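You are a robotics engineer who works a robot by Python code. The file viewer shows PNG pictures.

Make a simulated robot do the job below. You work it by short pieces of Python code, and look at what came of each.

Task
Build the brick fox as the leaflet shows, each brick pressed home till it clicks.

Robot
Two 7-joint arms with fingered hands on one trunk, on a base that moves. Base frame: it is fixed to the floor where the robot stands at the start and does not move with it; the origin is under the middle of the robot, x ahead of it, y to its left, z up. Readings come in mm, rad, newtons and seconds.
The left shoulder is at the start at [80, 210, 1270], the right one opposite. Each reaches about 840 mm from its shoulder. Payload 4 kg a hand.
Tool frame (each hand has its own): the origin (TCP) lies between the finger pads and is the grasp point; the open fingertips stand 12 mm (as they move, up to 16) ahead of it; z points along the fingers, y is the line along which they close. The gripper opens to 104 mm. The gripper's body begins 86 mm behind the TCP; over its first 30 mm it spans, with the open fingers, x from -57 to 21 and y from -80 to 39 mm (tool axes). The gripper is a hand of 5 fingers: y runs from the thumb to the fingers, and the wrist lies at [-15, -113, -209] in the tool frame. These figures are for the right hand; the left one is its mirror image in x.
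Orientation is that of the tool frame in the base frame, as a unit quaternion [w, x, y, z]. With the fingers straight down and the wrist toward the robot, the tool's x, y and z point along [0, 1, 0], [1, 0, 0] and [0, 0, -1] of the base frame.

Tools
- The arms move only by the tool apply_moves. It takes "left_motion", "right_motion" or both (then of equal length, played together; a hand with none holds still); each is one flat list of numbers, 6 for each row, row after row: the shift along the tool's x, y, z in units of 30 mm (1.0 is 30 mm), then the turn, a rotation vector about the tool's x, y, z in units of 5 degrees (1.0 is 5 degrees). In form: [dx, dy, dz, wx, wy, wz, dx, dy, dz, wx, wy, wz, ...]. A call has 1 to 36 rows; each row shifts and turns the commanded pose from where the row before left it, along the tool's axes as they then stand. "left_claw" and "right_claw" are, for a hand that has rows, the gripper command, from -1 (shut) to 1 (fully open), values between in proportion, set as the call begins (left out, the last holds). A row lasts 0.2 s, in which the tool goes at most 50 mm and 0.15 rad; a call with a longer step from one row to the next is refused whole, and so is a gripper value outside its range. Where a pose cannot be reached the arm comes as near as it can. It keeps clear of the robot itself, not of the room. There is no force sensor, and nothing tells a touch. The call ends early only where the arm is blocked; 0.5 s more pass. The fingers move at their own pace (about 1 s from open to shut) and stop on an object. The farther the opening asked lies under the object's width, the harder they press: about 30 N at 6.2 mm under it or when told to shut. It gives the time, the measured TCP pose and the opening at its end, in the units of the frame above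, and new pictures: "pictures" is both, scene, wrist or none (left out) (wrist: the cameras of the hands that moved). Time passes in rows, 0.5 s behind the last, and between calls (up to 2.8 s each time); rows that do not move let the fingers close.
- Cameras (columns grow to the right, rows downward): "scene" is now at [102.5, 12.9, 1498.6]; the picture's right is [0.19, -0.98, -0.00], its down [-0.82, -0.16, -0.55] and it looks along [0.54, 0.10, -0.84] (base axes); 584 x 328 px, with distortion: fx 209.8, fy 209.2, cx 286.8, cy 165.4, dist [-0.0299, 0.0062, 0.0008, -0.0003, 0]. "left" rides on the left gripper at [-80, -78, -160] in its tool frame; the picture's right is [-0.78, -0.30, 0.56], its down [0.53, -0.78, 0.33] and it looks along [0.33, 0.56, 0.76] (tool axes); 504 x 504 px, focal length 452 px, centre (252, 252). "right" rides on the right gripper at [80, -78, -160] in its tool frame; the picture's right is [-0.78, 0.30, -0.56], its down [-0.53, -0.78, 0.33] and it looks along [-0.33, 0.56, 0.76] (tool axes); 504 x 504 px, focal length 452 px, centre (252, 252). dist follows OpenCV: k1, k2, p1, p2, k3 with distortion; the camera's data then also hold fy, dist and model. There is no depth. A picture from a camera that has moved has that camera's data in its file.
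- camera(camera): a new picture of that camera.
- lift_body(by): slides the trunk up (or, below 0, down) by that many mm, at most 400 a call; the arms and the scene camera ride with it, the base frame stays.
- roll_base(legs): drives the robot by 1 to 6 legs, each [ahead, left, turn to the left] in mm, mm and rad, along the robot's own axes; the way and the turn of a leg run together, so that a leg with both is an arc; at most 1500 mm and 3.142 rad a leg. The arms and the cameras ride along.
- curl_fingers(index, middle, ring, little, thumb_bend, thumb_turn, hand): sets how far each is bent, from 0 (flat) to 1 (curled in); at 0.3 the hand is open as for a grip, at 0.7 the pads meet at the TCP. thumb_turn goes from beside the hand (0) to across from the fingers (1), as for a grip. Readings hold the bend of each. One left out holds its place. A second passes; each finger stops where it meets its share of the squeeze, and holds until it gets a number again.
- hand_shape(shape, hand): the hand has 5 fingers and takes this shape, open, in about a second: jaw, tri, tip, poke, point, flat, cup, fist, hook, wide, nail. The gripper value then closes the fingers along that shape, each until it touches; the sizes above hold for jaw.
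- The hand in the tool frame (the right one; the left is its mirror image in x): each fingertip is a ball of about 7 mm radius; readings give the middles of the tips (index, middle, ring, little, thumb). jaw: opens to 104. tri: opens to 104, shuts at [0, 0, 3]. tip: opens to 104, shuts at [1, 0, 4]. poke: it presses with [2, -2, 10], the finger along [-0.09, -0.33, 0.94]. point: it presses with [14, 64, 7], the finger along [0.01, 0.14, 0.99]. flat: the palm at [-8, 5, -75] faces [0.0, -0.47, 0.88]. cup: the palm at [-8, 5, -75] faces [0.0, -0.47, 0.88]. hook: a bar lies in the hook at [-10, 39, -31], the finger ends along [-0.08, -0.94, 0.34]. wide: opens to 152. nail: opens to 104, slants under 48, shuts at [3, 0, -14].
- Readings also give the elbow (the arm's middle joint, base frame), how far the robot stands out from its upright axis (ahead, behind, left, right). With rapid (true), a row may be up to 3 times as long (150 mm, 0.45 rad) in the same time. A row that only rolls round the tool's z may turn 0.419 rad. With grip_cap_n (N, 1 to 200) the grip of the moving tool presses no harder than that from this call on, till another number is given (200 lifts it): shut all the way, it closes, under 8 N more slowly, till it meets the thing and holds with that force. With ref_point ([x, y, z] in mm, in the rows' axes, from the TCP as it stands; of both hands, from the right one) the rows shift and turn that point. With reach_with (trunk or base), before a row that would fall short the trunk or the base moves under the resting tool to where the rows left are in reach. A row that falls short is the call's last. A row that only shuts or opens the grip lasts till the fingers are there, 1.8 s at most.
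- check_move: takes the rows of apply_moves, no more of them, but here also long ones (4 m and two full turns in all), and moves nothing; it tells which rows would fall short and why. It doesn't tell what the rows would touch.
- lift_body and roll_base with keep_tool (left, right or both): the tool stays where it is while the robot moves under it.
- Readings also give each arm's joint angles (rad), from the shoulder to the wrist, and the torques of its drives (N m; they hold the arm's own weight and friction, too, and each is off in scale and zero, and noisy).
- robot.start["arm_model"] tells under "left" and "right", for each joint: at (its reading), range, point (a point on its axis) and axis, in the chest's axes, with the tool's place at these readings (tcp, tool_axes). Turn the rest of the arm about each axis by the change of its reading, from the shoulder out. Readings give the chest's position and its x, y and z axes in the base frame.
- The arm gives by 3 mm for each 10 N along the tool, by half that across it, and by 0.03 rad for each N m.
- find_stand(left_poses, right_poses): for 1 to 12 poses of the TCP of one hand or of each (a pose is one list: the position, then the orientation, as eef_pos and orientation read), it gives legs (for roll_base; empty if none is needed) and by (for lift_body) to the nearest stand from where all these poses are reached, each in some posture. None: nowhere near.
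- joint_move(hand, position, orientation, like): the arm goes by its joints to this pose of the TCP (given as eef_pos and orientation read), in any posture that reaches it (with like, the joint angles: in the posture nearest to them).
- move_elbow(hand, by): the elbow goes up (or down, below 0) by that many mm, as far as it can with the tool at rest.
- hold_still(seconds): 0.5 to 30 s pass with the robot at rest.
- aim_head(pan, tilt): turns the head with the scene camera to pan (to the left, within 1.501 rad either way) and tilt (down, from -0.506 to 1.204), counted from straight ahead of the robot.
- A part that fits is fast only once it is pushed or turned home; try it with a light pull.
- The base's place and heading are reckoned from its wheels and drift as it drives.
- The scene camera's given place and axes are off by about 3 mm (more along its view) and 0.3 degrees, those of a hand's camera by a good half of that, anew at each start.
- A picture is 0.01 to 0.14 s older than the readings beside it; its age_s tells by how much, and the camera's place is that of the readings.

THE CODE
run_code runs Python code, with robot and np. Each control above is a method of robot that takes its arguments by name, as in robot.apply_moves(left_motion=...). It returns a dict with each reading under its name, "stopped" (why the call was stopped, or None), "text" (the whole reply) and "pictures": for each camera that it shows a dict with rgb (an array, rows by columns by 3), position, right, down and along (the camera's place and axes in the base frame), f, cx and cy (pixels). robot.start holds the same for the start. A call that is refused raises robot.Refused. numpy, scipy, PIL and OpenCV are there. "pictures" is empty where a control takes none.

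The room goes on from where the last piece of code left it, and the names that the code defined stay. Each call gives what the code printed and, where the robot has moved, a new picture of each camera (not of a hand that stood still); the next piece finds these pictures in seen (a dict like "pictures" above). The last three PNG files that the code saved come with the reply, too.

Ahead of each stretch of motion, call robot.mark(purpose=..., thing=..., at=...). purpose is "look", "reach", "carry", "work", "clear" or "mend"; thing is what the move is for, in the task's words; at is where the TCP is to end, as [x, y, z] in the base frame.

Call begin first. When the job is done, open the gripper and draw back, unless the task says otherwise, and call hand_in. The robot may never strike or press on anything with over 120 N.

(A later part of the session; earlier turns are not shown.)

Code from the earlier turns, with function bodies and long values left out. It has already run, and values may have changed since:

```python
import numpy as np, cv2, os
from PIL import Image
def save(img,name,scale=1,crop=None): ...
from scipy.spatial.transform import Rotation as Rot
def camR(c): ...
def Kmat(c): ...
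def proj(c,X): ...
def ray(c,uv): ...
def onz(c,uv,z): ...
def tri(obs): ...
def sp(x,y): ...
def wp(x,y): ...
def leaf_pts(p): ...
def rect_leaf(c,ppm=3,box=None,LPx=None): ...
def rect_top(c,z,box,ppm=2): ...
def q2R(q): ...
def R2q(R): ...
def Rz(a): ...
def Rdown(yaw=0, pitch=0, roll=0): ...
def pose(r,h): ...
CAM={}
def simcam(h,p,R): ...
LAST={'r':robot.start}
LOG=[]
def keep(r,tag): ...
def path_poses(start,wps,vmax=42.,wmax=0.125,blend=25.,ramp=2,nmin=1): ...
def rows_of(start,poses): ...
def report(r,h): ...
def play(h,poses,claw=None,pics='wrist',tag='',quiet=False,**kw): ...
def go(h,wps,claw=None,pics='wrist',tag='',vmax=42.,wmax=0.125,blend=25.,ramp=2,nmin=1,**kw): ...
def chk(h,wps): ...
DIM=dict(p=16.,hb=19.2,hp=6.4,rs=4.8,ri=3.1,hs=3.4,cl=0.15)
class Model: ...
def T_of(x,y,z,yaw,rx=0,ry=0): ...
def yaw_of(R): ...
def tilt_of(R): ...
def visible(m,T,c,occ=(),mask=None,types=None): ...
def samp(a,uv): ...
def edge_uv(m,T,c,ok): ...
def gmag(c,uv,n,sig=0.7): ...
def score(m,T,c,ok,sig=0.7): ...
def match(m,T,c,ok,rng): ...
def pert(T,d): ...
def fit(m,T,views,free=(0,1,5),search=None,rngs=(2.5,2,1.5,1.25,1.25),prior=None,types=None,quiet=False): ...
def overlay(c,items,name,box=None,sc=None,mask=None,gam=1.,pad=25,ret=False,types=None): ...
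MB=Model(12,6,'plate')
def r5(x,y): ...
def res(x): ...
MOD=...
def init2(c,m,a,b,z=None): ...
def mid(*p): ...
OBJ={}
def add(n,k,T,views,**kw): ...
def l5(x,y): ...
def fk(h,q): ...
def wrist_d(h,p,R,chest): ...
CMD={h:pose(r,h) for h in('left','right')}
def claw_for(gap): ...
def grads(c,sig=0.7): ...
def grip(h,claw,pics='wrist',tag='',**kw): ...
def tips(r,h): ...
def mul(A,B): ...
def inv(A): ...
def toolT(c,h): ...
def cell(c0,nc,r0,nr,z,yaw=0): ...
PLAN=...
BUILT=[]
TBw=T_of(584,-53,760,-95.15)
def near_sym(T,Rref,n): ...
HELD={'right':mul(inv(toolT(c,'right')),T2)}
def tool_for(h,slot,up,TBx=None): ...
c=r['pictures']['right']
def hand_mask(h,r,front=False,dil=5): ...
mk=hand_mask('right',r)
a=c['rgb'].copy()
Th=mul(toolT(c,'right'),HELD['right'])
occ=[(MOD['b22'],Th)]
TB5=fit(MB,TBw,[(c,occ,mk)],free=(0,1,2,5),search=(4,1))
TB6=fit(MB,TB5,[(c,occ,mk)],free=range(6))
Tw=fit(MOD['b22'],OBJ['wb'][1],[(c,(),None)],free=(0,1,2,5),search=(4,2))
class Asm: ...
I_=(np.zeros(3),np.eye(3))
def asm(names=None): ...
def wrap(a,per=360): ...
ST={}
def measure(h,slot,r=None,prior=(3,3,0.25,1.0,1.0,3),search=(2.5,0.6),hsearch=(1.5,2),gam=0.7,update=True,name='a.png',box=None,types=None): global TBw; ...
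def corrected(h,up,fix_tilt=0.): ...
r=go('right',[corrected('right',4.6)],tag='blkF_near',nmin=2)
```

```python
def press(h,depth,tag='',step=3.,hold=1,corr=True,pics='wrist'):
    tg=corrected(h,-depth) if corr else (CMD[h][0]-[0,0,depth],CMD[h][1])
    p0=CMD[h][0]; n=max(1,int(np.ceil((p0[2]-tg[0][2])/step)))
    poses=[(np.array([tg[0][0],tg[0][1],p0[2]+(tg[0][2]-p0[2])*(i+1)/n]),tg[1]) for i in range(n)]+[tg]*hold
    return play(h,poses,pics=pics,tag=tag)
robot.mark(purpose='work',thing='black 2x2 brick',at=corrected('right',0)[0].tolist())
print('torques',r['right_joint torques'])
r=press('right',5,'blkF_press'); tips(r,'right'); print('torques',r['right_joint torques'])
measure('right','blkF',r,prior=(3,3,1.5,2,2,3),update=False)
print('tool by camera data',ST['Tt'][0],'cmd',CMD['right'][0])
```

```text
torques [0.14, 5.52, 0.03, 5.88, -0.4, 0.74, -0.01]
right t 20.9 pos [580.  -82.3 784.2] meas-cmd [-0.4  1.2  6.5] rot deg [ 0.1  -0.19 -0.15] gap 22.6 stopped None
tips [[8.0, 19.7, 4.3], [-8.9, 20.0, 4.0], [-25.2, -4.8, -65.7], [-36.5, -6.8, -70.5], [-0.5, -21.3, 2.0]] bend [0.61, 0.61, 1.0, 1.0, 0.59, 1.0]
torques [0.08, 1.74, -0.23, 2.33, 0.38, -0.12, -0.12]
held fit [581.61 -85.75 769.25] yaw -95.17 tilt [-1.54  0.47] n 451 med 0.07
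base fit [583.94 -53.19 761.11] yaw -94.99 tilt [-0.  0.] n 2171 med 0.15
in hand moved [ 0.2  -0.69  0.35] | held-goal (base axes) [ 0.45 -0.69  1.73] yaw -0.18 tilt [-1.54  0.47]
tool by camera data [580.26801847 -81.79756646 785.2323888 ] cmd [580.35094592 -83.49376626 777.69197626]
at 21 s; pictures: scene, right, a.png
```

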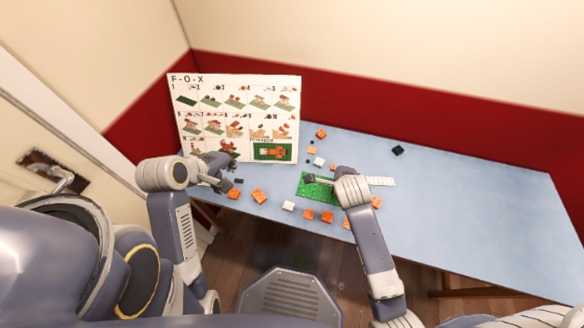

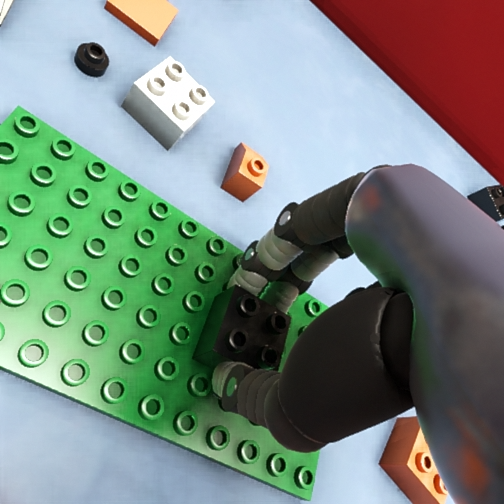

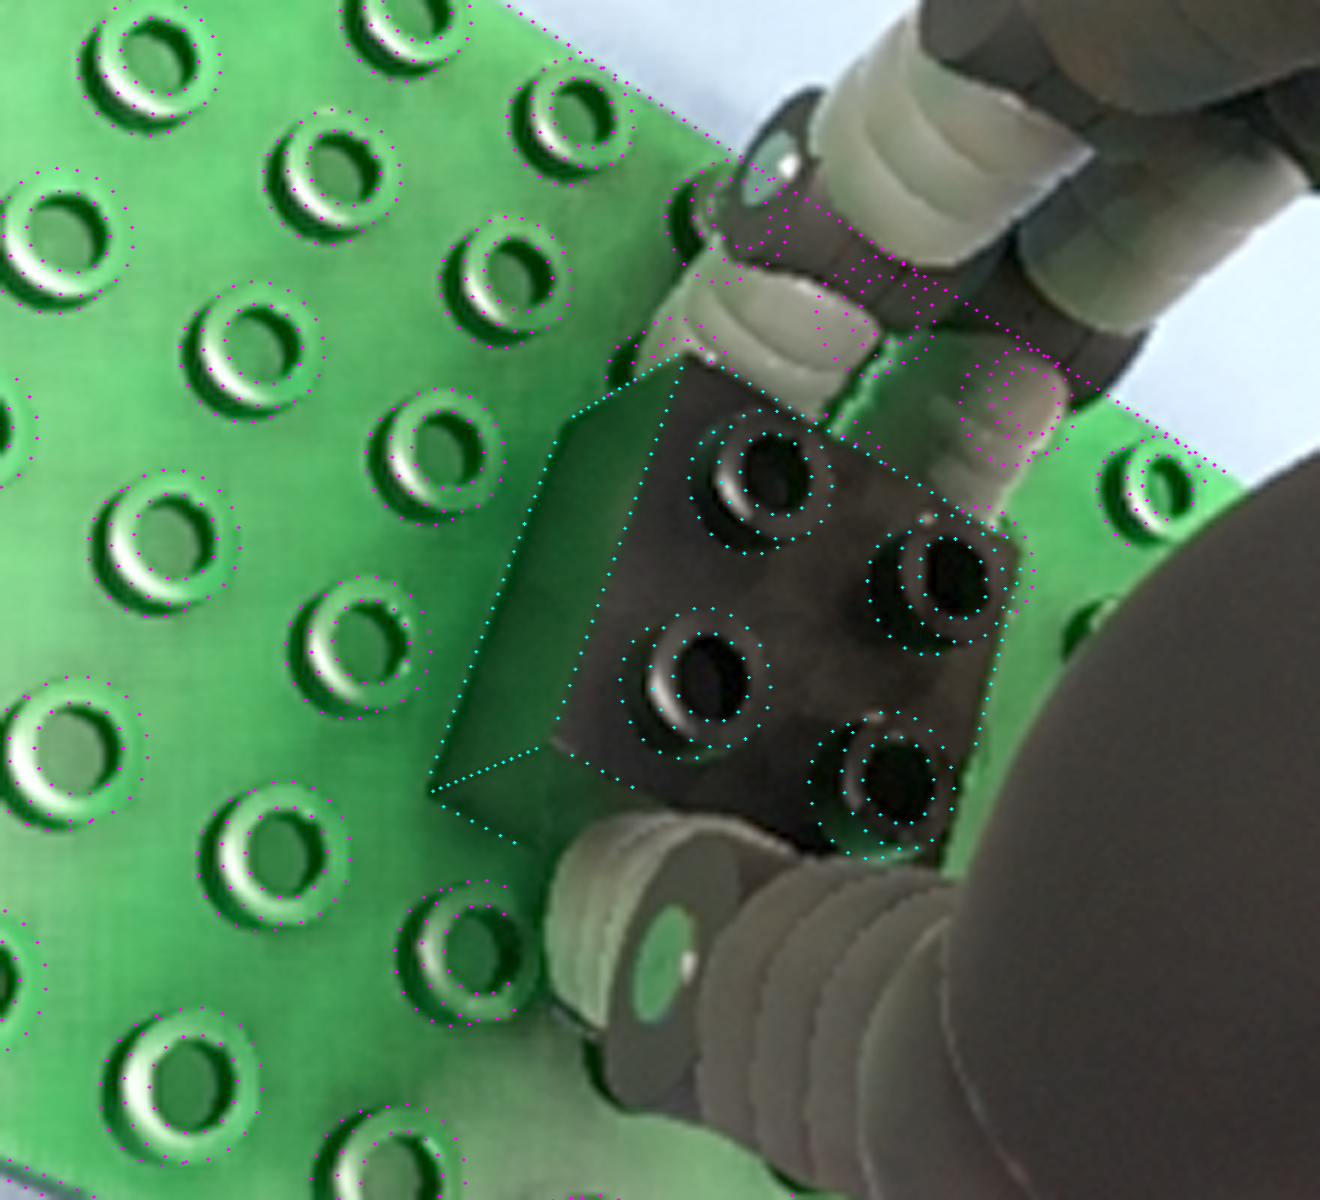

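```python
def jac(h,q):
    p,R,_=fk(h,q); J=np.zeros((6,7))
    for i in range(7):
        q2=np.array(q,float);q2[i]+=1e-4;p2,R2,_=fk(h,q2)
        J[:3,i]=(p2-p)/1e-4/1000; J[3:,i]=Rot.from_matrix(R2@R.T).as_rotvec()/1e-4
    return J
def force(h,r,r0):
    J=jac(h,r[h+'_joint angles']); dt=np.array(r[h+'_joint torques'])-r0[h+'_joint torques']
    return np.round(np.linalg.lstsq(J[:3].T,dt,rcond=None)[0],1)
r0=[e for e in LOG if e['tag']=='blkF_near'][0]['r']
print('F',force('right',r,r0))
r=press('right',6,'blkF_press2',corr=False,step=2); tips(r,'right'); print('F',force('right',r,r0))
measure('right','blkF',r,prior=(3,3,1.5,2,2,3),update=False)
print('tool by camera data',ST['Tt'][0],'cmd',CMD['right'][0],'tool over base',ST['Tt'][0]-ST['Tb'][0])
```

```text
F [-0.5  0.5 -9.4]
right t 21.8 pos [580.  -81.5 782.1] meas-cmd [-0.4  2.  10.4] rot deg [ 0.25 -0.36 -0.15] gap 22.6 stopped None
tips [[8.0, 19.7, 4.3], [-8.9, 19.9, 3.0], [-25.2, -4.8, -65.7], [-36.5, -6.8, -70.5], [-0.5, -21.3, 2.0]] bend [0.61, 0.61, 1.0, 1.0, 0.58, 1.0]
F [  4.    2.6 -18.2]
held fit [582.63 -85.66 767.54] yaw -95.07 tilt [-1.89  0.72] n 451 med 0.10
base fit [584.83 -52.89 761.86] yaw -95.00 tilt [-0.  0.] n 2178 med 0.14
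in hand moved [ 0.03 -1.03  0.09] | held-goal (base axes) [ 0.6  -0.89 -0.72] yaw -0.07 tilt [-1.89  0.72]
tool by camera data [581.43630463 -81.38265149 783.78780268] cmd [580.35094592 -83.49376626 771.69197626] tool over base [ -3.38927974 -28.4930061   21.92957007]
at 22 s; pictures: scene, a.png
```

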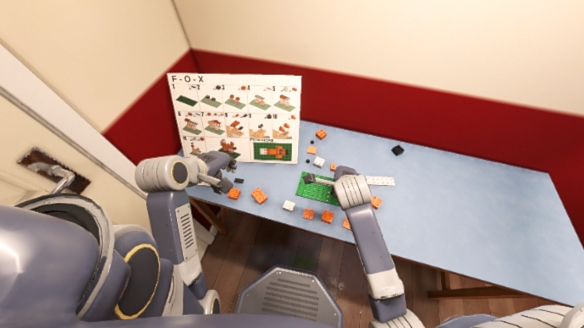

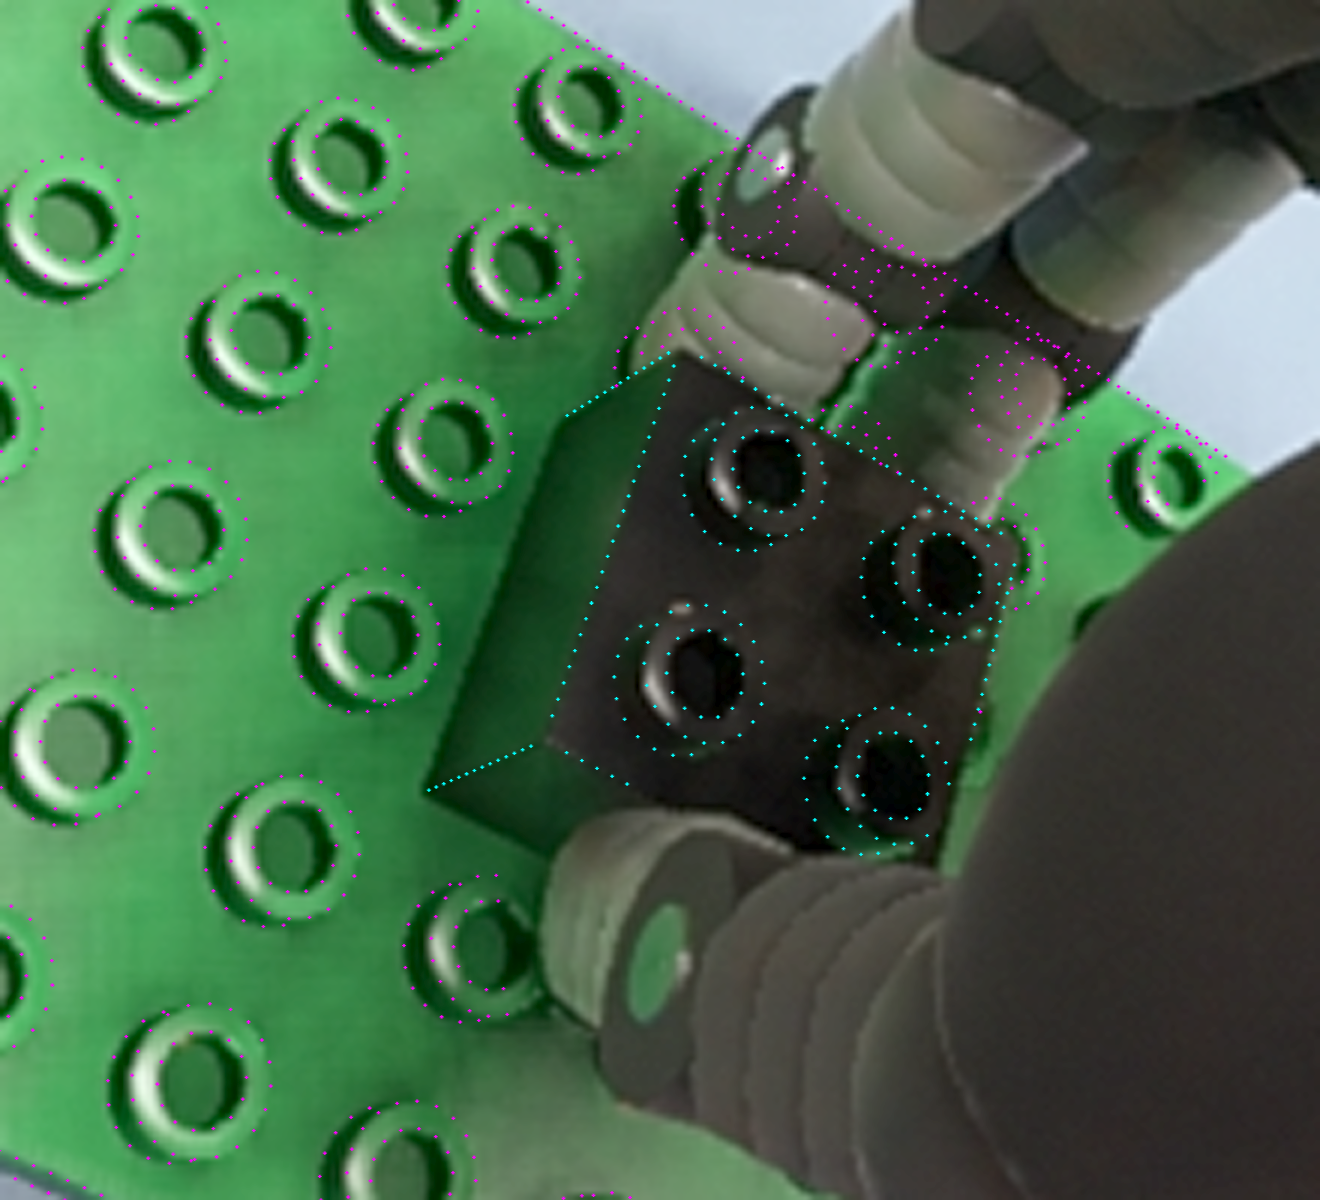

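```python
def seat(h,slot,r=None,c=None,rd=None,plot=None,base6=True,gam=0.7,types=None,front=True):
    """height of a piece over its seat, supposing it sits on the stud grid"""
    if c is None: r=r or LAST['r']; c=r['pictures'][h]; rd=r
    m=MOD[PLAN[slot][0]]; mf=hand_mask(h,rd,front); mk=hand_mask(h,rd)
    A=asm([n for n in BUILT if n!=slot]); Tb=ST.get('TB'+h,TBw); G=mul(Tb,PLAN[slot][1])
    Tb=fit(A,Tb,[(c,[(m,G)],mk)],free=(0,1,2,5),search=(2,0.5),quiet=True)
    if base6: Tb=fit(A,Tb,[(c,[(m,G)],mk)],free=range(6),prior=(9,9,9,.3,.3,3),quiet=True,rngs=(1.5,1.25))
    G=mul(Tb,PLAN[slot][1]); G1=(G[0]+[0,0,0.3],G[1]); ok=visible(m,G1,c,[(A,Tb)],mf,types)
    zs=np.arange(-2,6.1,0.25); sc=[score(m,(G[0]+[0,0,z],G[1]),c,ok) for z in zs]; z0=zs[int(np.argmax(sc))]
    T=fit(m,(G[0]+[0,0,z0],G[1]),[(c,(),mf)],free=(2,),rngs=(1.25,1.25),quiet=True,types=types)
    T3=fit(m,T,[(c,(),mf)],free=(0,1,2,5),rngs=(1.25,1.25),quiet=True,types=types)
    print('seat',slot,'dz scan %.2f fit %.2f'%(z0,T[0][2]-G[0][2]),'score %.2f'%max(sc),'| free',np.round(T3[0]-G[0],2),'yaw %.2f'%wrap(yaw_of(T3[1])-yaw_of(G[1])),'| base',np.round(Tb[0],2),'%.2f'%yaw_of(Tb[1]),tilt_of(Tb[1]))
    if plot:
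        uv=proj(c,G[0]); box=(int(max(0,uv[0]-100)),int(max(0,uv[1]-110)),int(min(504,uv[0]+100)),int(min(504,uv[1]+80)))
        overlay(c,[(A,Tb),(m,(G[0]+[0,0,0.08],G[1]))],plot,box=box,sc=6,gam=gam,mask=mf)
    return T[0][2]-G[0][2]
for tag in('blkF_press','blkF_press2'):
    e=[e for e in LOG if e['tag']==tag and e['cam']=='right'][0]; seat('right','blkF',c=e['c'],rd=e['r'],plot='a.png')
```

```text
seat blkF dz scan 2.25 fit 2.48 score 2.49 | free [ 0.51 -0.39  1.7 ] yaw -0.31 | base [583.96 -53.2  761.09] -95.00 [-0.04 -0.08]
seat blkF dz scan 0.25 fit 0.68 score 1.99 | free [ 0.63 -0.61 -0.58] yaw 0.39 | base [584.84 -52.9  761.84] -95.00 [-0.02 -0.05]
at 22 s; pictures: a.png
```

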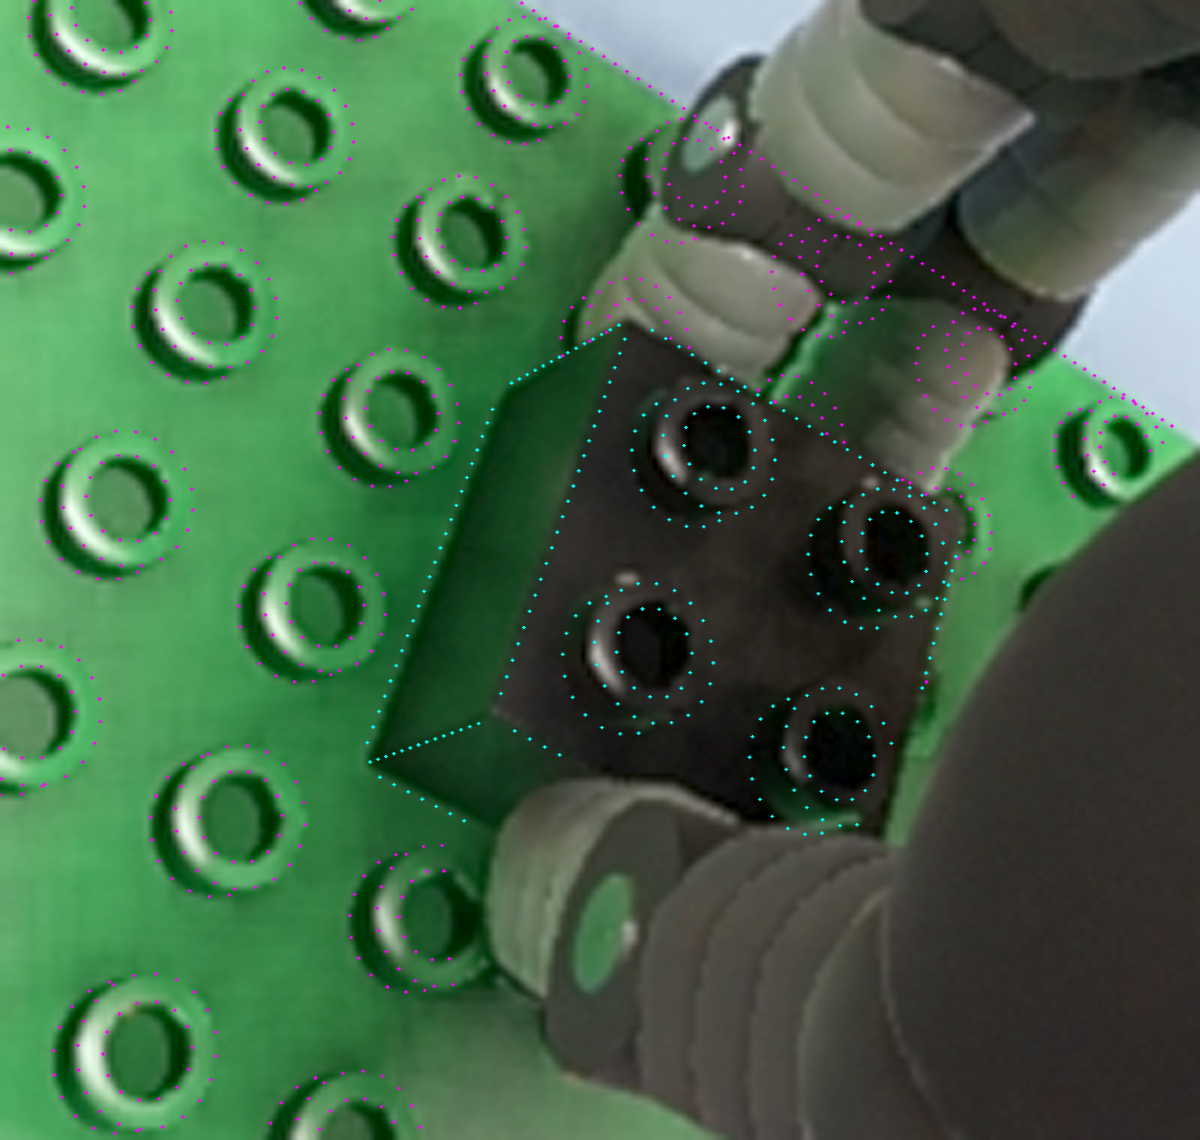

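```python
r=press('right',6,'blkF_press3',corr=False,step=3); tips(r,'right'); print('F',force('right',r,r0))
seat('right','blkF',r,plot='a.png')
print(toolT(r['pictures']['right'],'right')[0])
```

```text
right t 22.5 pos [580.  -81.4 781.9] meas-cmd [-0.4  2.1 16.2] rot deg [ 0.23 -0.68 -0.32] gap 22.7 stopped None
tips [[8.0, 19.7, 4.3], [-8.9, 19.9, 3.0], [-25.2, -4.8, -65.7], [-36.5, -6.8, -70.5], [-0.5, -21.3, 2.0]] bend [0.61, 0.61, 1.0, 1.0, 0.58, 1.0]
F [  4.3   3.5 -26.7]
seat blkF dz scan 0.25 fit 0.57 score 2.08 | free [ 0.59 -0.58 -0.55] yaw 0.51 | base [583.81 -51.86 759.78] -95.01 [ 0.09 -0.01]
[580.47264351 -80.29589887 781.50389164]
at 23 s; pictures: scene, a.png
```

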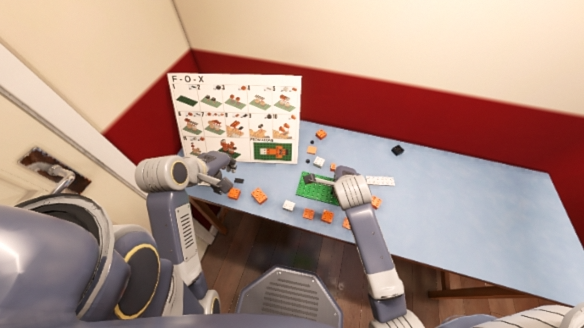

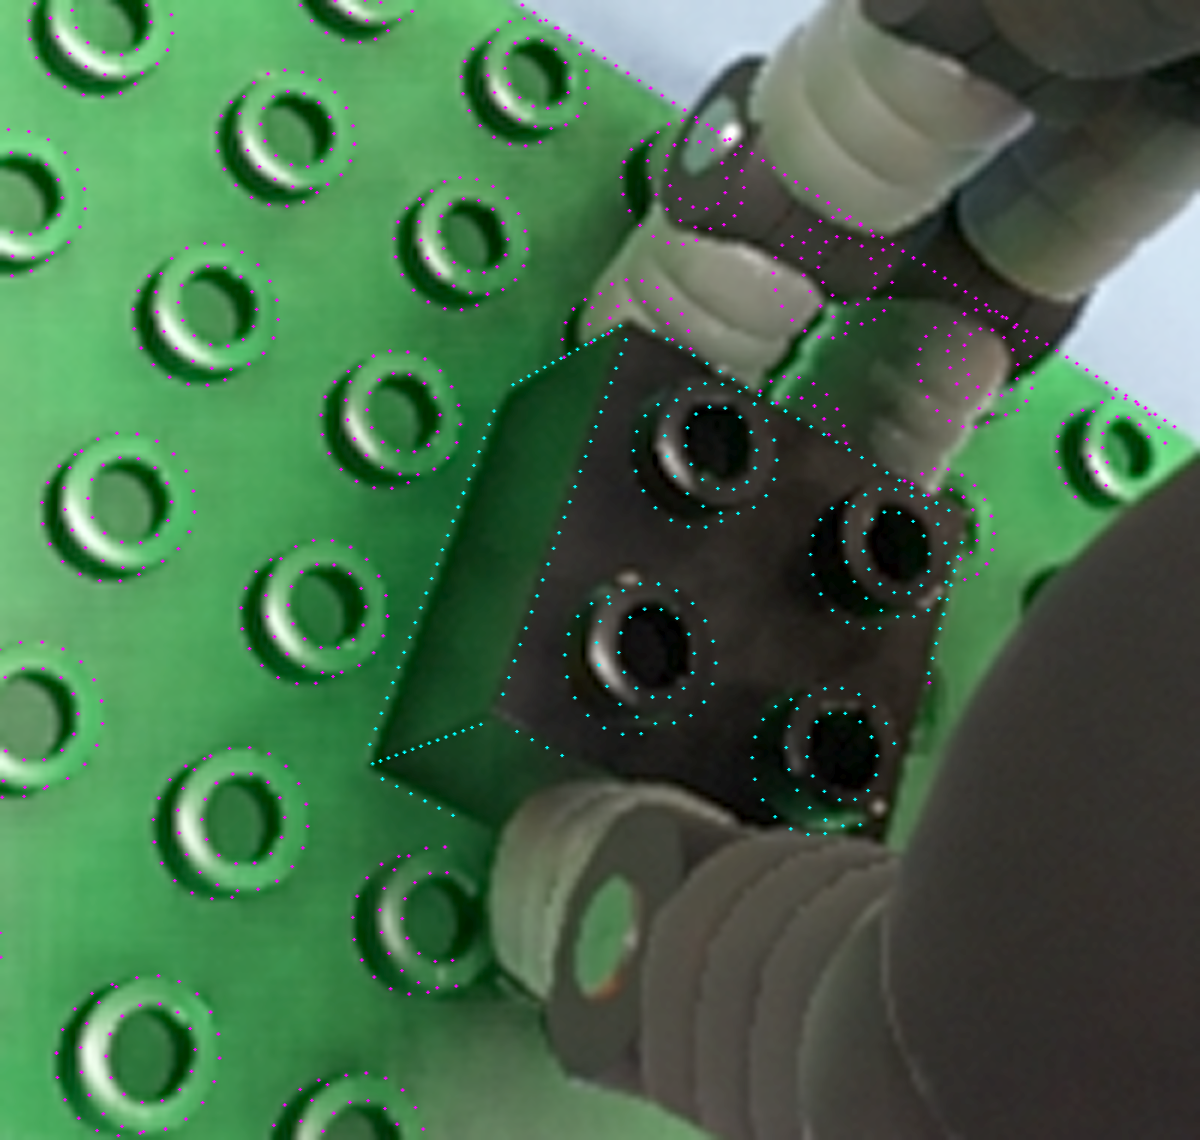

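```python
p,R=CMD['right']
r=play('right',[(np.array([p[0],p[1],z]),R) for z in(773,780,784,786)],tag='blkF_pull'); print('F',force('right',r,r0))
seat('right','blkF',r,plot='a.png')
print(toolT(r['pictures']['right'],'right')[0])
```

```text
right t 23.6 pos [578.5 -82.8 787.1] meas-cmd [-1.9  0.7  1.1] rot deg [-0.05  0.14 -0.15] gap 22.8 stopped None
F [1.1 0.8 0.8]
seat blkF dz scan 0.50 fit 0.13 score 2.05 | free [-0.33  0.46  0.99] yaw 0.28 | base [584.45 -52.58 763.54] -94.32 [ 0.39 -0.08]
[580.47207314 -80.98850932 787.61653831]
at 24 s; pictures: scene, right, a.png
```

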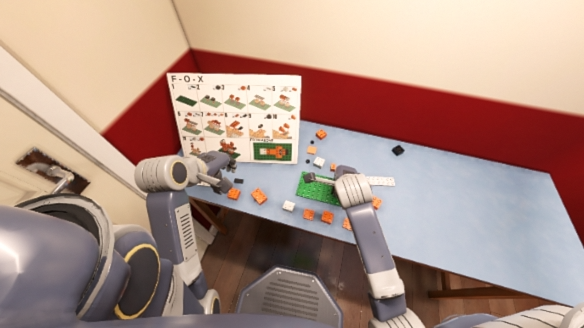

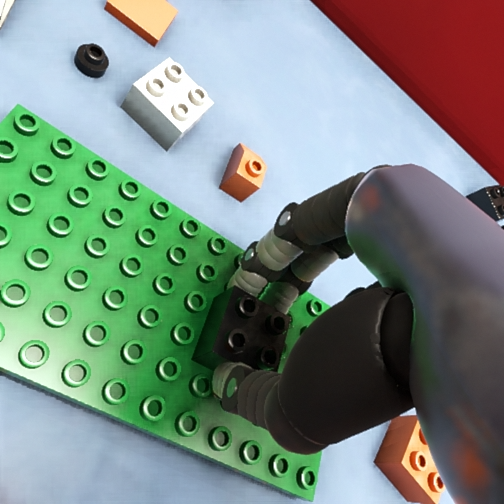

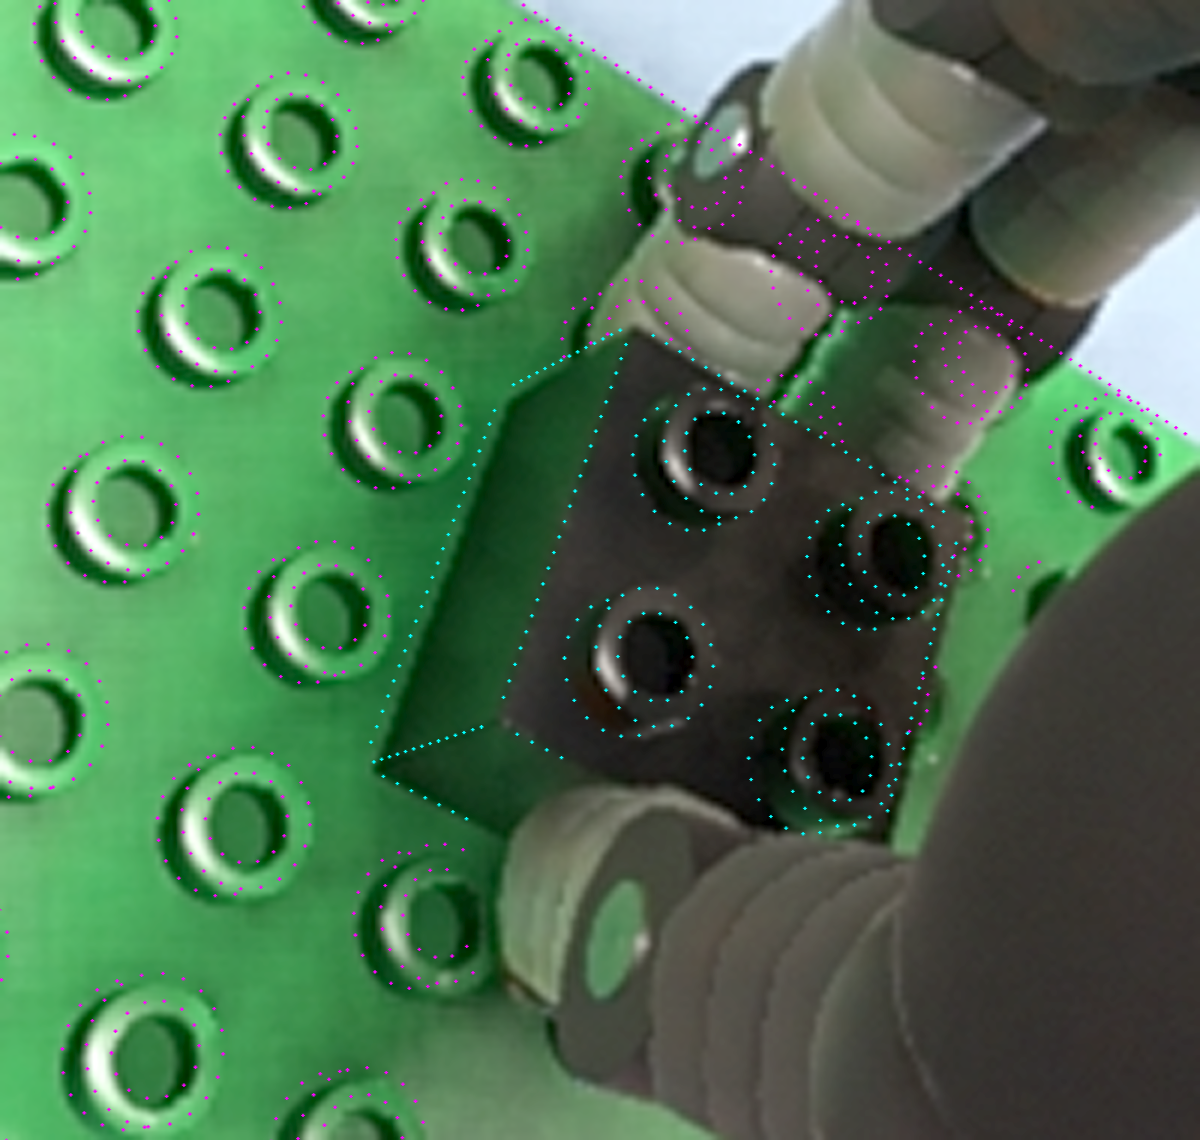

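```python
BUILT.append('blkF')
p,R=CMD['right']
r=play('right',[(np.array([p[0],p[1],z]),R) for z in(782.5,780.5)],pics=None,quiet=True)
robot.mark(purpose='clear',thing='black 2x2 brick',at=[p[0],p[1],820])
r=grip('right',claw_for(50),tag='blkF_open')
seat('right','blkF',r,plot='a.png')
t=OBJ['blk2'][1][0]
tgt=(np.array([t[0]-3,t[1]+2,808]),Rdown(-52))
robot.mark(purpose='reach',thing='second black 2x2 brick',at=[t[0],t[1],777])
chk('right',[tgt])
r=go('right',[([p[0],p[1],828],R),(tgt[0]+[-25,20,22],Rdown(-50)),tgt],pics='both',tag='blk2_hover',blend=16)
c=r['pictures']['right']
T=fit(MOD['b22'],T_of(t[0],t[1],760,-52),[(c,(),hand_mask('right',r))],search=(5,6))
overlay(c,[(MOD['b22'],T)],'b.png',pad=50,gam=0.6)
```

```text
right t 26.2 pos [577.8 -82.1 781.7] meas-cmd [-2.6  1.4  1.2] rot deg [-0.05  0.14 -0.15] gap 51.1 stopped None
seat blkF dz scan 0.75 fit 0.99 score 2.08 | free [ 0.74 -0.72 -0.77] yaw 0.50 | base [583.46 -53.54 760.04] -94.82 [0.04 0.01]
every row is in reach
right fingertips at the last pose, as now bent (base frame): [[822.0, -327.0, 804.0], [809.0, -338.0, 804.0], [772.0, -316.0, 865.0], [762.0, -322.0, 871.0], [775.0, -280.0, 805.0]]
right t 29.0 pos [ 797.5 -308.9  806.5] meas-cmd [ 0.2 -2.8 -1.5] rot deg [ 0.15 -0.07  0.28] gap 50.8 stopped None
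fit [ 797.22 -308.35  760.  ] yaw -51.97 tilt [-0.  0.] n 338 med 0.15
at 29 s; pictures: scene, right, a.png, b.png
```

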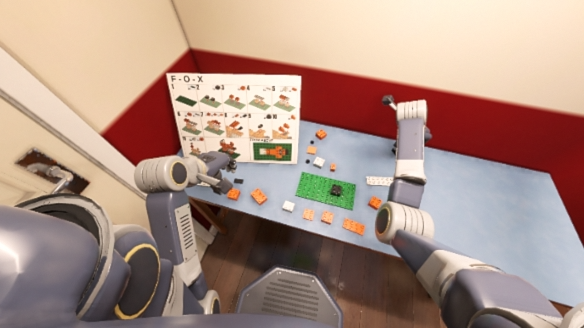

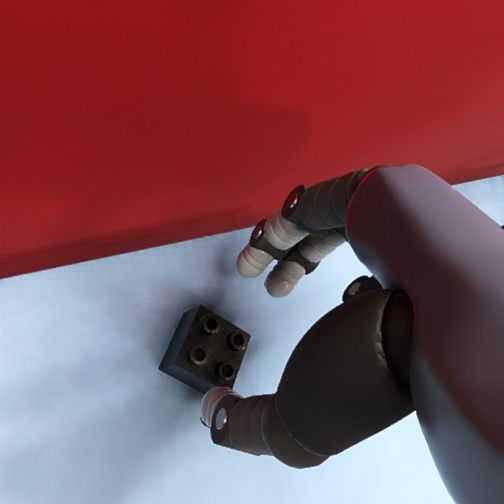

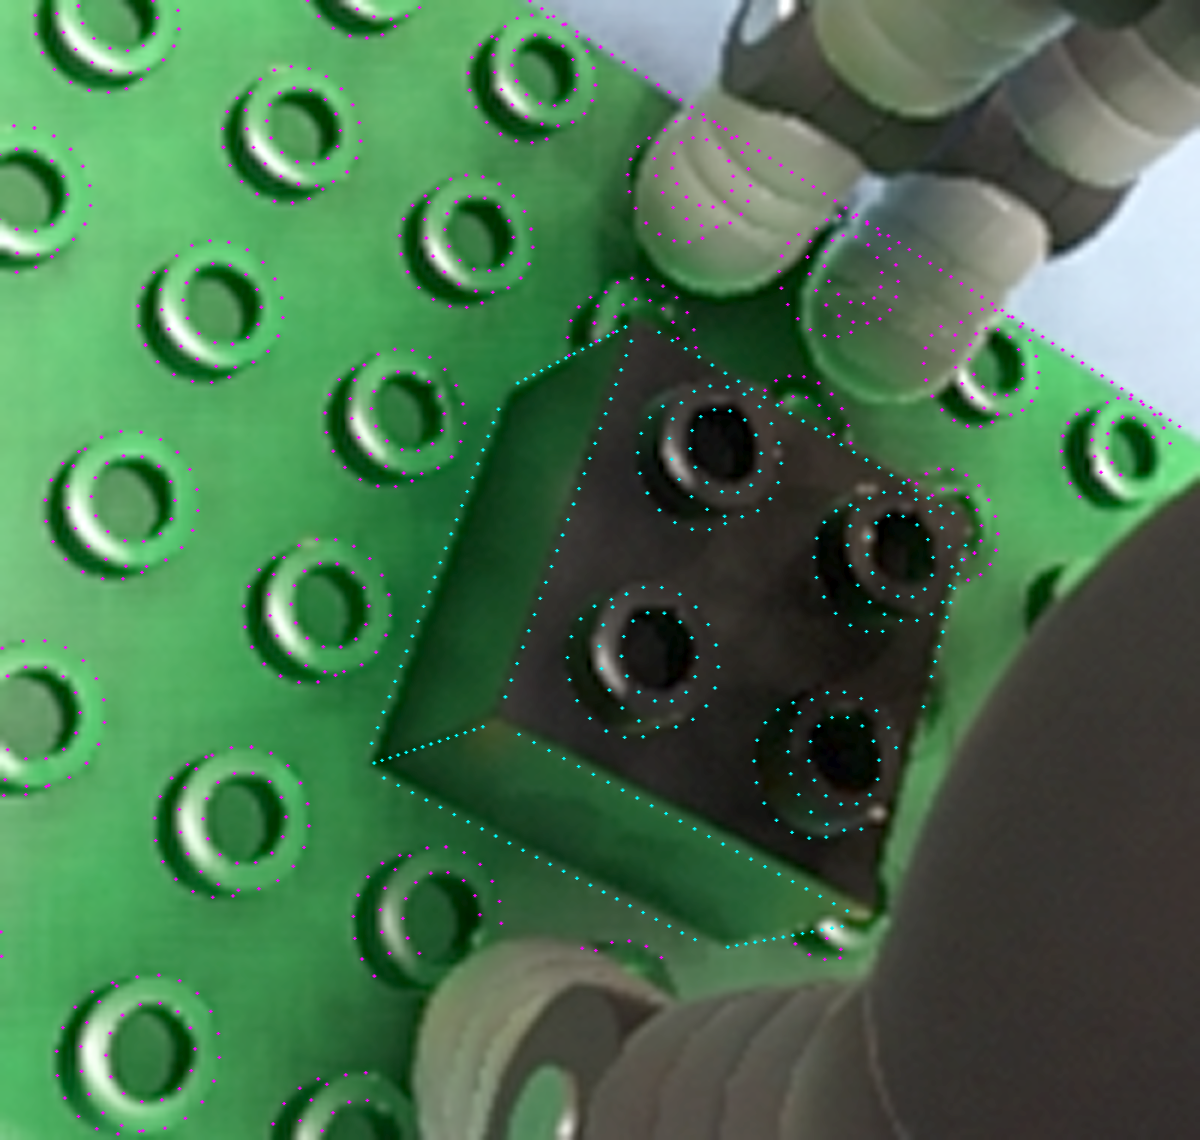

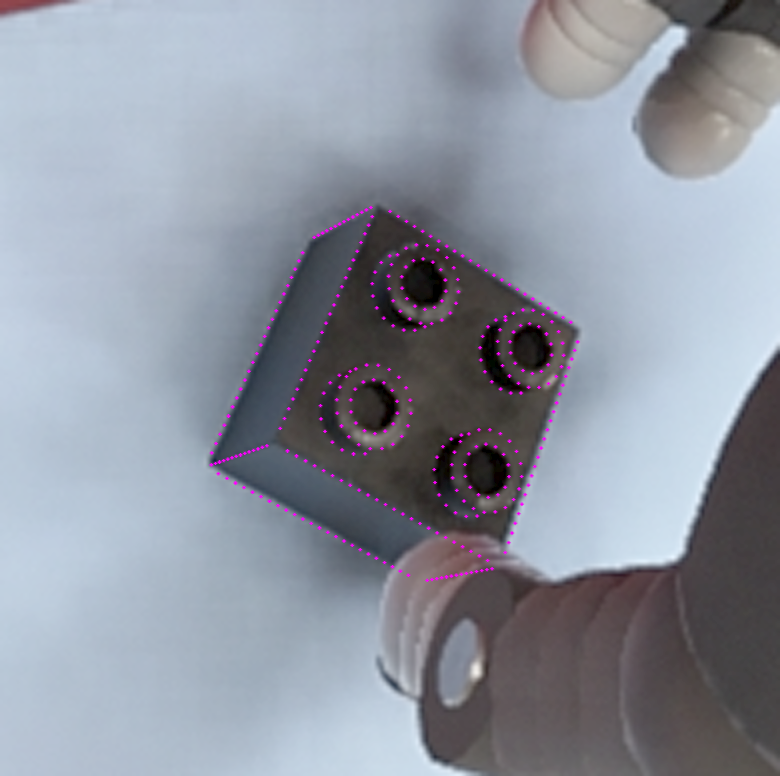

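```python
ZT=760.2
INH={'right':np.array([-1.5,1.4]),'left':np.array([1.5,0.])}   # where a centred piece shows, in the tool frame
def pick(h,kind,T,c,zcmd,sym,off=(0,0),claw=-1,tag='',cap=None,Rg=None,types=None,vmax=14,show='a.png'):
    """from the hover picture c: go down on the piece at T and shut. off: place of its middle in the tool frame (x,y)"""
    m=MOD[kind]; Tt=toolT(c,h); p,R=CMD[h]
    hy=yaw_of(Tt[1])-90; dy=wrap(yaw_of(T[1])-hy,90); dR=Rz(dy)
    Rn=dR@Tt[1]; o=INH[h]+off
    new=T[0]-Rn@np.r_[o,0]
    if Rg is not None: new=new+Rg
    tg=np.r_[(p+new-Tt[0])[:2],zcmd]
    print('to',np.round(tg,1),'turn %.2f'%dy)
    r=go(h,[(np.r_[tg[:2],max(zcmd,p[2]-10)],dR@R),(tg,dR@R)],pics=None,vmax=vmax,ramp=1,blend=4)
    kw={} if cap is None else dict(grip_cap_n=cap)
    r=grip(h,claw,tag=tag+'_grip',**kw); tips(r,h)
    return r
def in_hand(h,kind,T,r,zreal,sym,Rgoal,search=(3,3),types=None,show='a.png',gam=0.7):
    """pose of the gripped piece in the tool frame; it still stands on the table; zreal = believed true TCP height"""
    c=r['pictures'][h]; m=MOD[kind]; Tt=toolT(c,h); mf=hand_mask(h,r,True)
    T0=(np.r_[T[0][:2],ZT+Tt[0][2]-zreal],T[1])
    T2=fit(m,T0,[(c,(),mf)],search=search,types=types)
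    fit(m,T2,[(c,(),mf)],free=(0,1,2,5),types=types)
    T2=near_sym(T2,Rgoal,sym) if sym>1 else T2
    HELD[h]=mul(inv(Tt),T2); print('in hand',np.round(HELD[h][0],2),'camera-data z',round(Tt[0][2],2))
    if show: overlay(c,[(m,T2)],show,pad=40,gam=gam,mask=mf)
    return T2
OBJ['blk2'][1]=T
r=pick('right','b22',T,c,777.7,4,tag='blk2')
T2=in_hand('right','b22',T,r,777.5,4,Rz(-95-47))
```

```text
to [ 795.7 -305.   777.7] turn -0.16
right t 30.9 pos [ 795.9 -307.   779.5] meas-cmd [ 0.2 -2.   1.8] rot deg [ 0.22  0.07 -0.02] gap 50.8 stopped None
right t 32.8 pos [ 796.  -307.1  779.9] meas-cmd [ 0.3 -2.1  2.2] rot deg [ 0.11  0.04 -0.02] gap 22.4 stopped None
tips [[9.0, 18.8, 2.9], [-8.7, 19.4, 4.0], [-25.3, -7.4, -60.3], [-36.2, -8.5, -66.0], [-0.8, -21.0, 3.4]] bend [0.61, 0.61, 0.98, 0.99, 0.59, 1.0]
fit [ 796.67 -307.73  762.02] yaw -51.53 tilt [-0.  0.] n 315 med 0.15
fit [ 796.41 -309.38  759.75] yaw -51.19 tilt [-0.  0.] n 315 med 0.13
in hand [-1.33  0.49 17.3 ] camera-data z 779.32
at 33 s; pictures: scene, right, a.png
```

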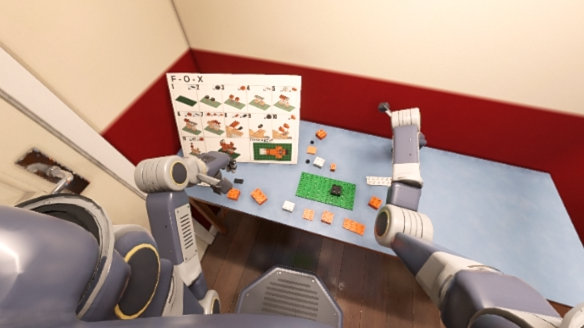

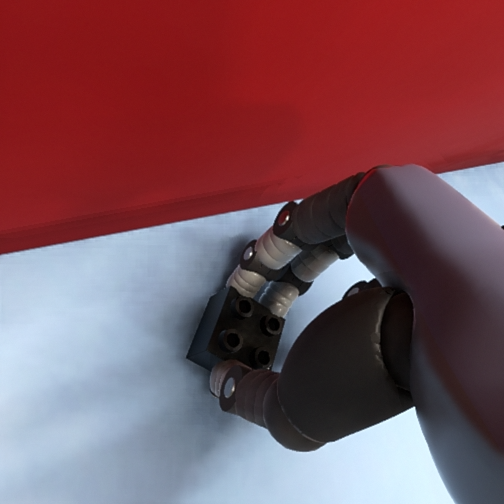

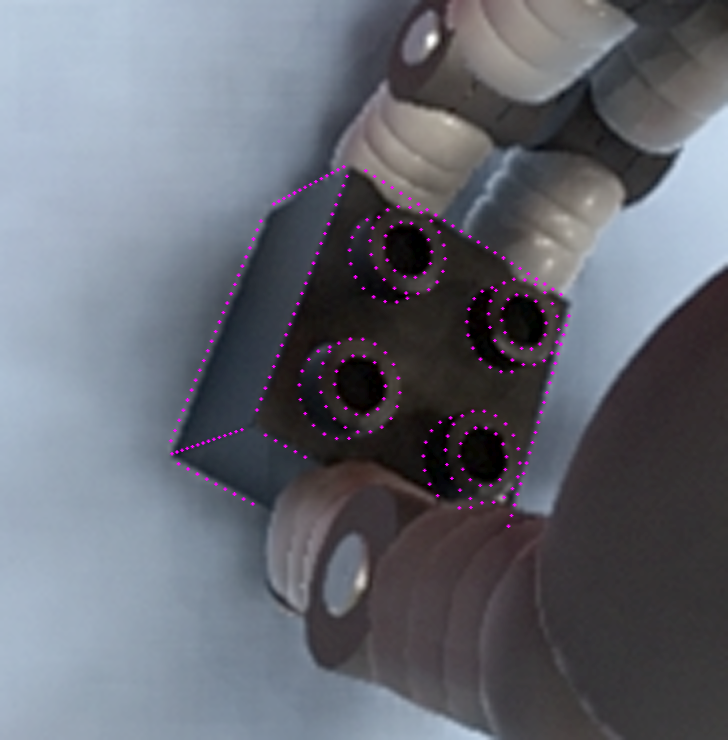

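```python
def set_depth(h,z):
    t,R=HELD[h]; C=CAM[h][0]; ctr=t+R@[0,0,12]; k=(z-t[2])/(ctr[2]-C[2]); HELD[h]=(t+k*(ctr-C),R); print('in hand',np.round(HELD[h][0],2))
set_depth('right',17.8)
TBw=T_of(583.7,-53,760.2,-94.85)
def fit_base(A,T,c,occ,mk,search=(2.5,0.6)):
    best=None
    T=fit(A,T,[(c,occ,mk)],free=(0,1,2,5),search=search,quiet=True)
    v=(T[0]-c['position']); v=v/abs(v[2])
    for d in(np.zeros(3),1.2*v,-1.2*v,np.array([0,0,1.]),np.array([0,0,-1.])):
        T2=fit(A,(T[0]+d,T[1]),[(c,occ,mk)],free=(0,1,2,5),quiet=True,rngs=(2.5,1.5,1.25))
        s=score(A,T2,c,visible(A,T2,c,occ,mk))
        if best is None or s>best[0]: best=(s,T2)
    return best[1],best[0]
def measure(h,slot,r=None,prior=(3,3,0.15,0.5,0.5,3),search=(2.5,0.6),hsearch=(1.5,2),gam=0.7,update=True,name='a.png',box=None,types=None):
    r=r or LAST['r']; c=r['pictures'][h]; m=MOD[PLAN[slot][0]]; Tt=toolT(c,h)
    Th0=mul(Tt,HELD[h]); mf=hand_mask(h,r,True); mk=hand_mask(h,r)
    print('held ',end=''); Th=fit(m,Th0,[(c,(),mf)],free=range(6),prior=prior,search=hsearch,types=types)
    A=asm(); Tb,s=fit_base(A,ST.get('TB'+h,TBw),c,[(m,Th)],mk,search); print('base',np.round(Tb[0],2),'yaw %.2f score %.2f'%(yaw_of(Tb[1]),s))
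    G=mul(Tb,PLAN[slot][1]); d=Th[0]-G[0]; dy=wrap(yaw_of(Th[1])-yaw_of(G[1]))
    print('in hand moved',np.round(Th[0]-Th0[0],2),'| held-goal (base axes)',np.round(d,2),'yaw %.2f'%dy,'tilt',tilt_of(Th[1]))
    if update: HELD[h]=mul(inv(Tt),Th); ST['TB'+h]=Tb
    ST.update(d=d,dy=dy,Th=Th,G=G,Tb=Tb,Tt=Tt)
    uv=proj(c,Th[0])
    box=box or (int(max(0,uv[0]-110)),int(max(0,uv[1]-115)),int(min(504,uv[0]+110)),int(min(504,uv[1]+85)))
    overlay(c,[(A,Tb),(m,Th)],name,box=box,sc=5,gam=gam,mask=mf)
OFF={'right':np.array([-0.8,1.5,0.]),'left':np.array([-2.,1.,0.])}   # real minus commanded near the baseplate
def carry(h,slot,thing,up=8.,zclear=None,via=(),vmax=36,lift=None,pics='both'):
    tg=tool_for(h,slot,up); tg=(tg[0]-OFF[h],tg[1]); p0,Rr=CMD[h]
    zc=zclear or max(tg[0][2]+22,p0[2]+35)
    robot.mark(purpose='carry',thing=thing,at=tool_for(h,slot,0)[0].tolist())
    wps=[(np.r_[p0[:2],lift or zc],Rr)]+list(via)+[(np.r_[tg[0][:2],zc],tg[1]),tg]
    r=go(h,wps,pics=pics,tag=slot+'_hover',vmax=vmax,blend=14); tips(r,h); return r
ST['TBright']=TBw
r=carry('right','blkR','second black 2x2 brick',zclear=828)
measure('right','blkR',r)
```

```text
in hand [-1.58  0.74 17.8 ]
right t 36.2 pos [584.3 -18.9 794.4] meas-cmd [-2.4  2.1  2. ] rot deg [ 0.2   0.06 -0.1 ] gap 22.0 stopped None
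tips [[7.7, 18.9, 3.6], [-8.7, 19.4, 4.0], [-24.7, -4.7, -64.8], [-37.0, -5.5, -70.6], [-0.8, -21.0, 3.4]] bend [0.61, 0.61, 1.0, 1.0, 0.58, 1.0]
held fit [584.24 -21.15 777.05] yaw -95.67 tilt [0.39 0.25] n 462 med 0.07
base [582.61 -53.35 760.5 ] yaw -95.06 score 5.28
in hand moved [-0.47  0.04 -0.01] | held-goal (base axes) [-1.2   0.33 10.16] yaw -0.61 tilt [0.39 0.25]
at 36 s; pictures: scene, right, a.png
```

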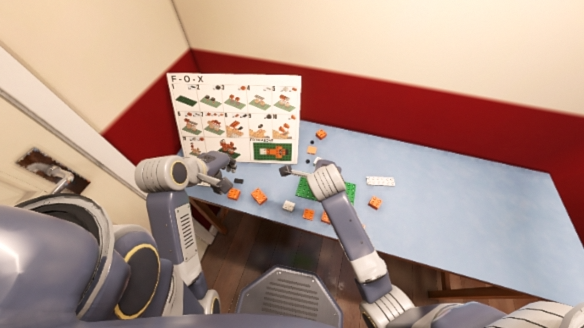

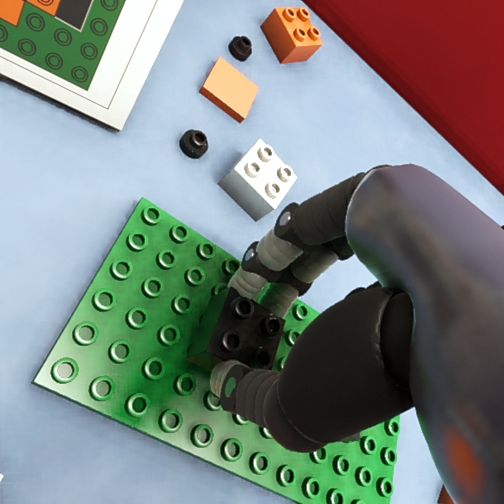

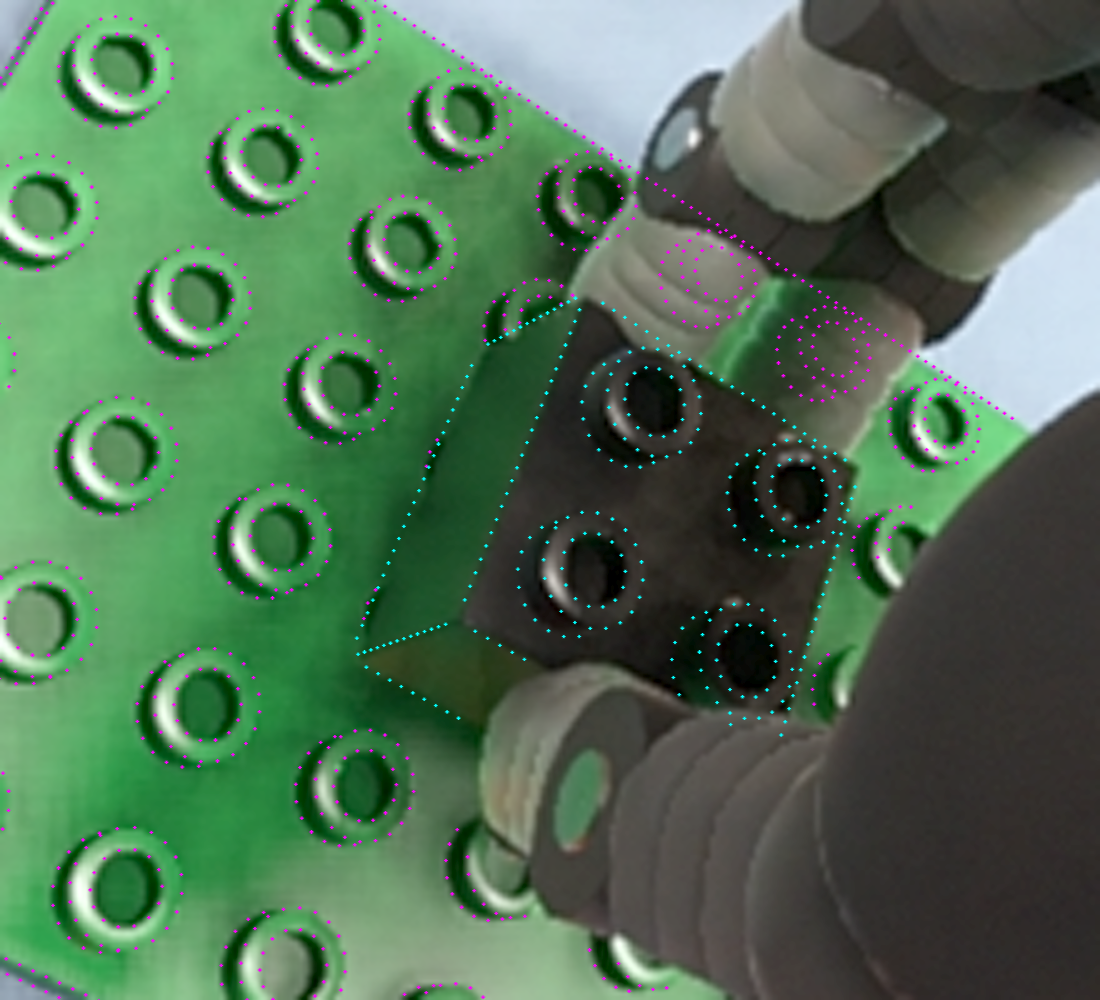

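```python
def press(h,depth,tag='',step=3.5,hold=1,pics='wrist',fix_tilt=0.):
    up0=ST['d'][2]; ups=[]
    if up0>6.5: ups+=[(up0+5.5)/2,5.5]
    else: ups+=[min(up0,5.5)]
    ups+=[u for u in(3.5,1.5) if u<ups[-1] and u>-depth]
    n=max(1,int(np.ceil((ups[-1]+depth)/step))); ups+=list(np.linspace(ups[-1],-depth,n+1)[1:])+[-depth]*hold
    r0=LAST['r']; ST['r0']=r0
    r=play(h,[corrected(h,u,fix_tilt) for u in ups],pics=pics,tag=tag); tips(r,h); print('F',force(h,r,r0)); return r
def deeper(h,mm,tag='',dxy=(0,0),step=3.):
    p,R=CMD[h]; n=max(1,int(np.ceil(abs(mm)/step)))
    r=play(h,[(p+np.r_[dxy,-mm]*(i+1)/n,R) for i in range(n)]+[(p+np.r_[dxy,-mm],R)],tag=tag); tips(r,h); print('F',force(h,r,ST['r0'])); return r
robot.mark(purpose='work',thing='second black 2x2 brick',at=corrected('right',0)[0].tolist())
r=press('right',15,'blkR_press')
seat('right','blkR',r,plot='a.png')
```

```text
right t 38.3 pos [588.4 -20.7 786. ] meas-cmd [ 0.5  0.6 18.8] rot deg [ 0.56 -1.   -0.39] gap 23.4 stopped None
tips [[8.7, 17.0, 3.7], [-9.4, 18.2, 2.9], [-24.7, -3.7, -64.8], [-36.5, -5.6, -71.0], [-1.8, -21.9, 1.6]] bend [0.63, 0.63, 1.0, 1.0, 0.58, 1.0]
F [  2.6   4.2 -32.4]
seat blkR dz scan 6.00 fit 6.04 score 1.37 | free [ 1.77 -2.18  2.35] yaw 0.73 | base [583.71 -52.59 760.86] -94.95 [-0.12 -0.03]
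at 38 s; pictures: scene, right, a.png
```

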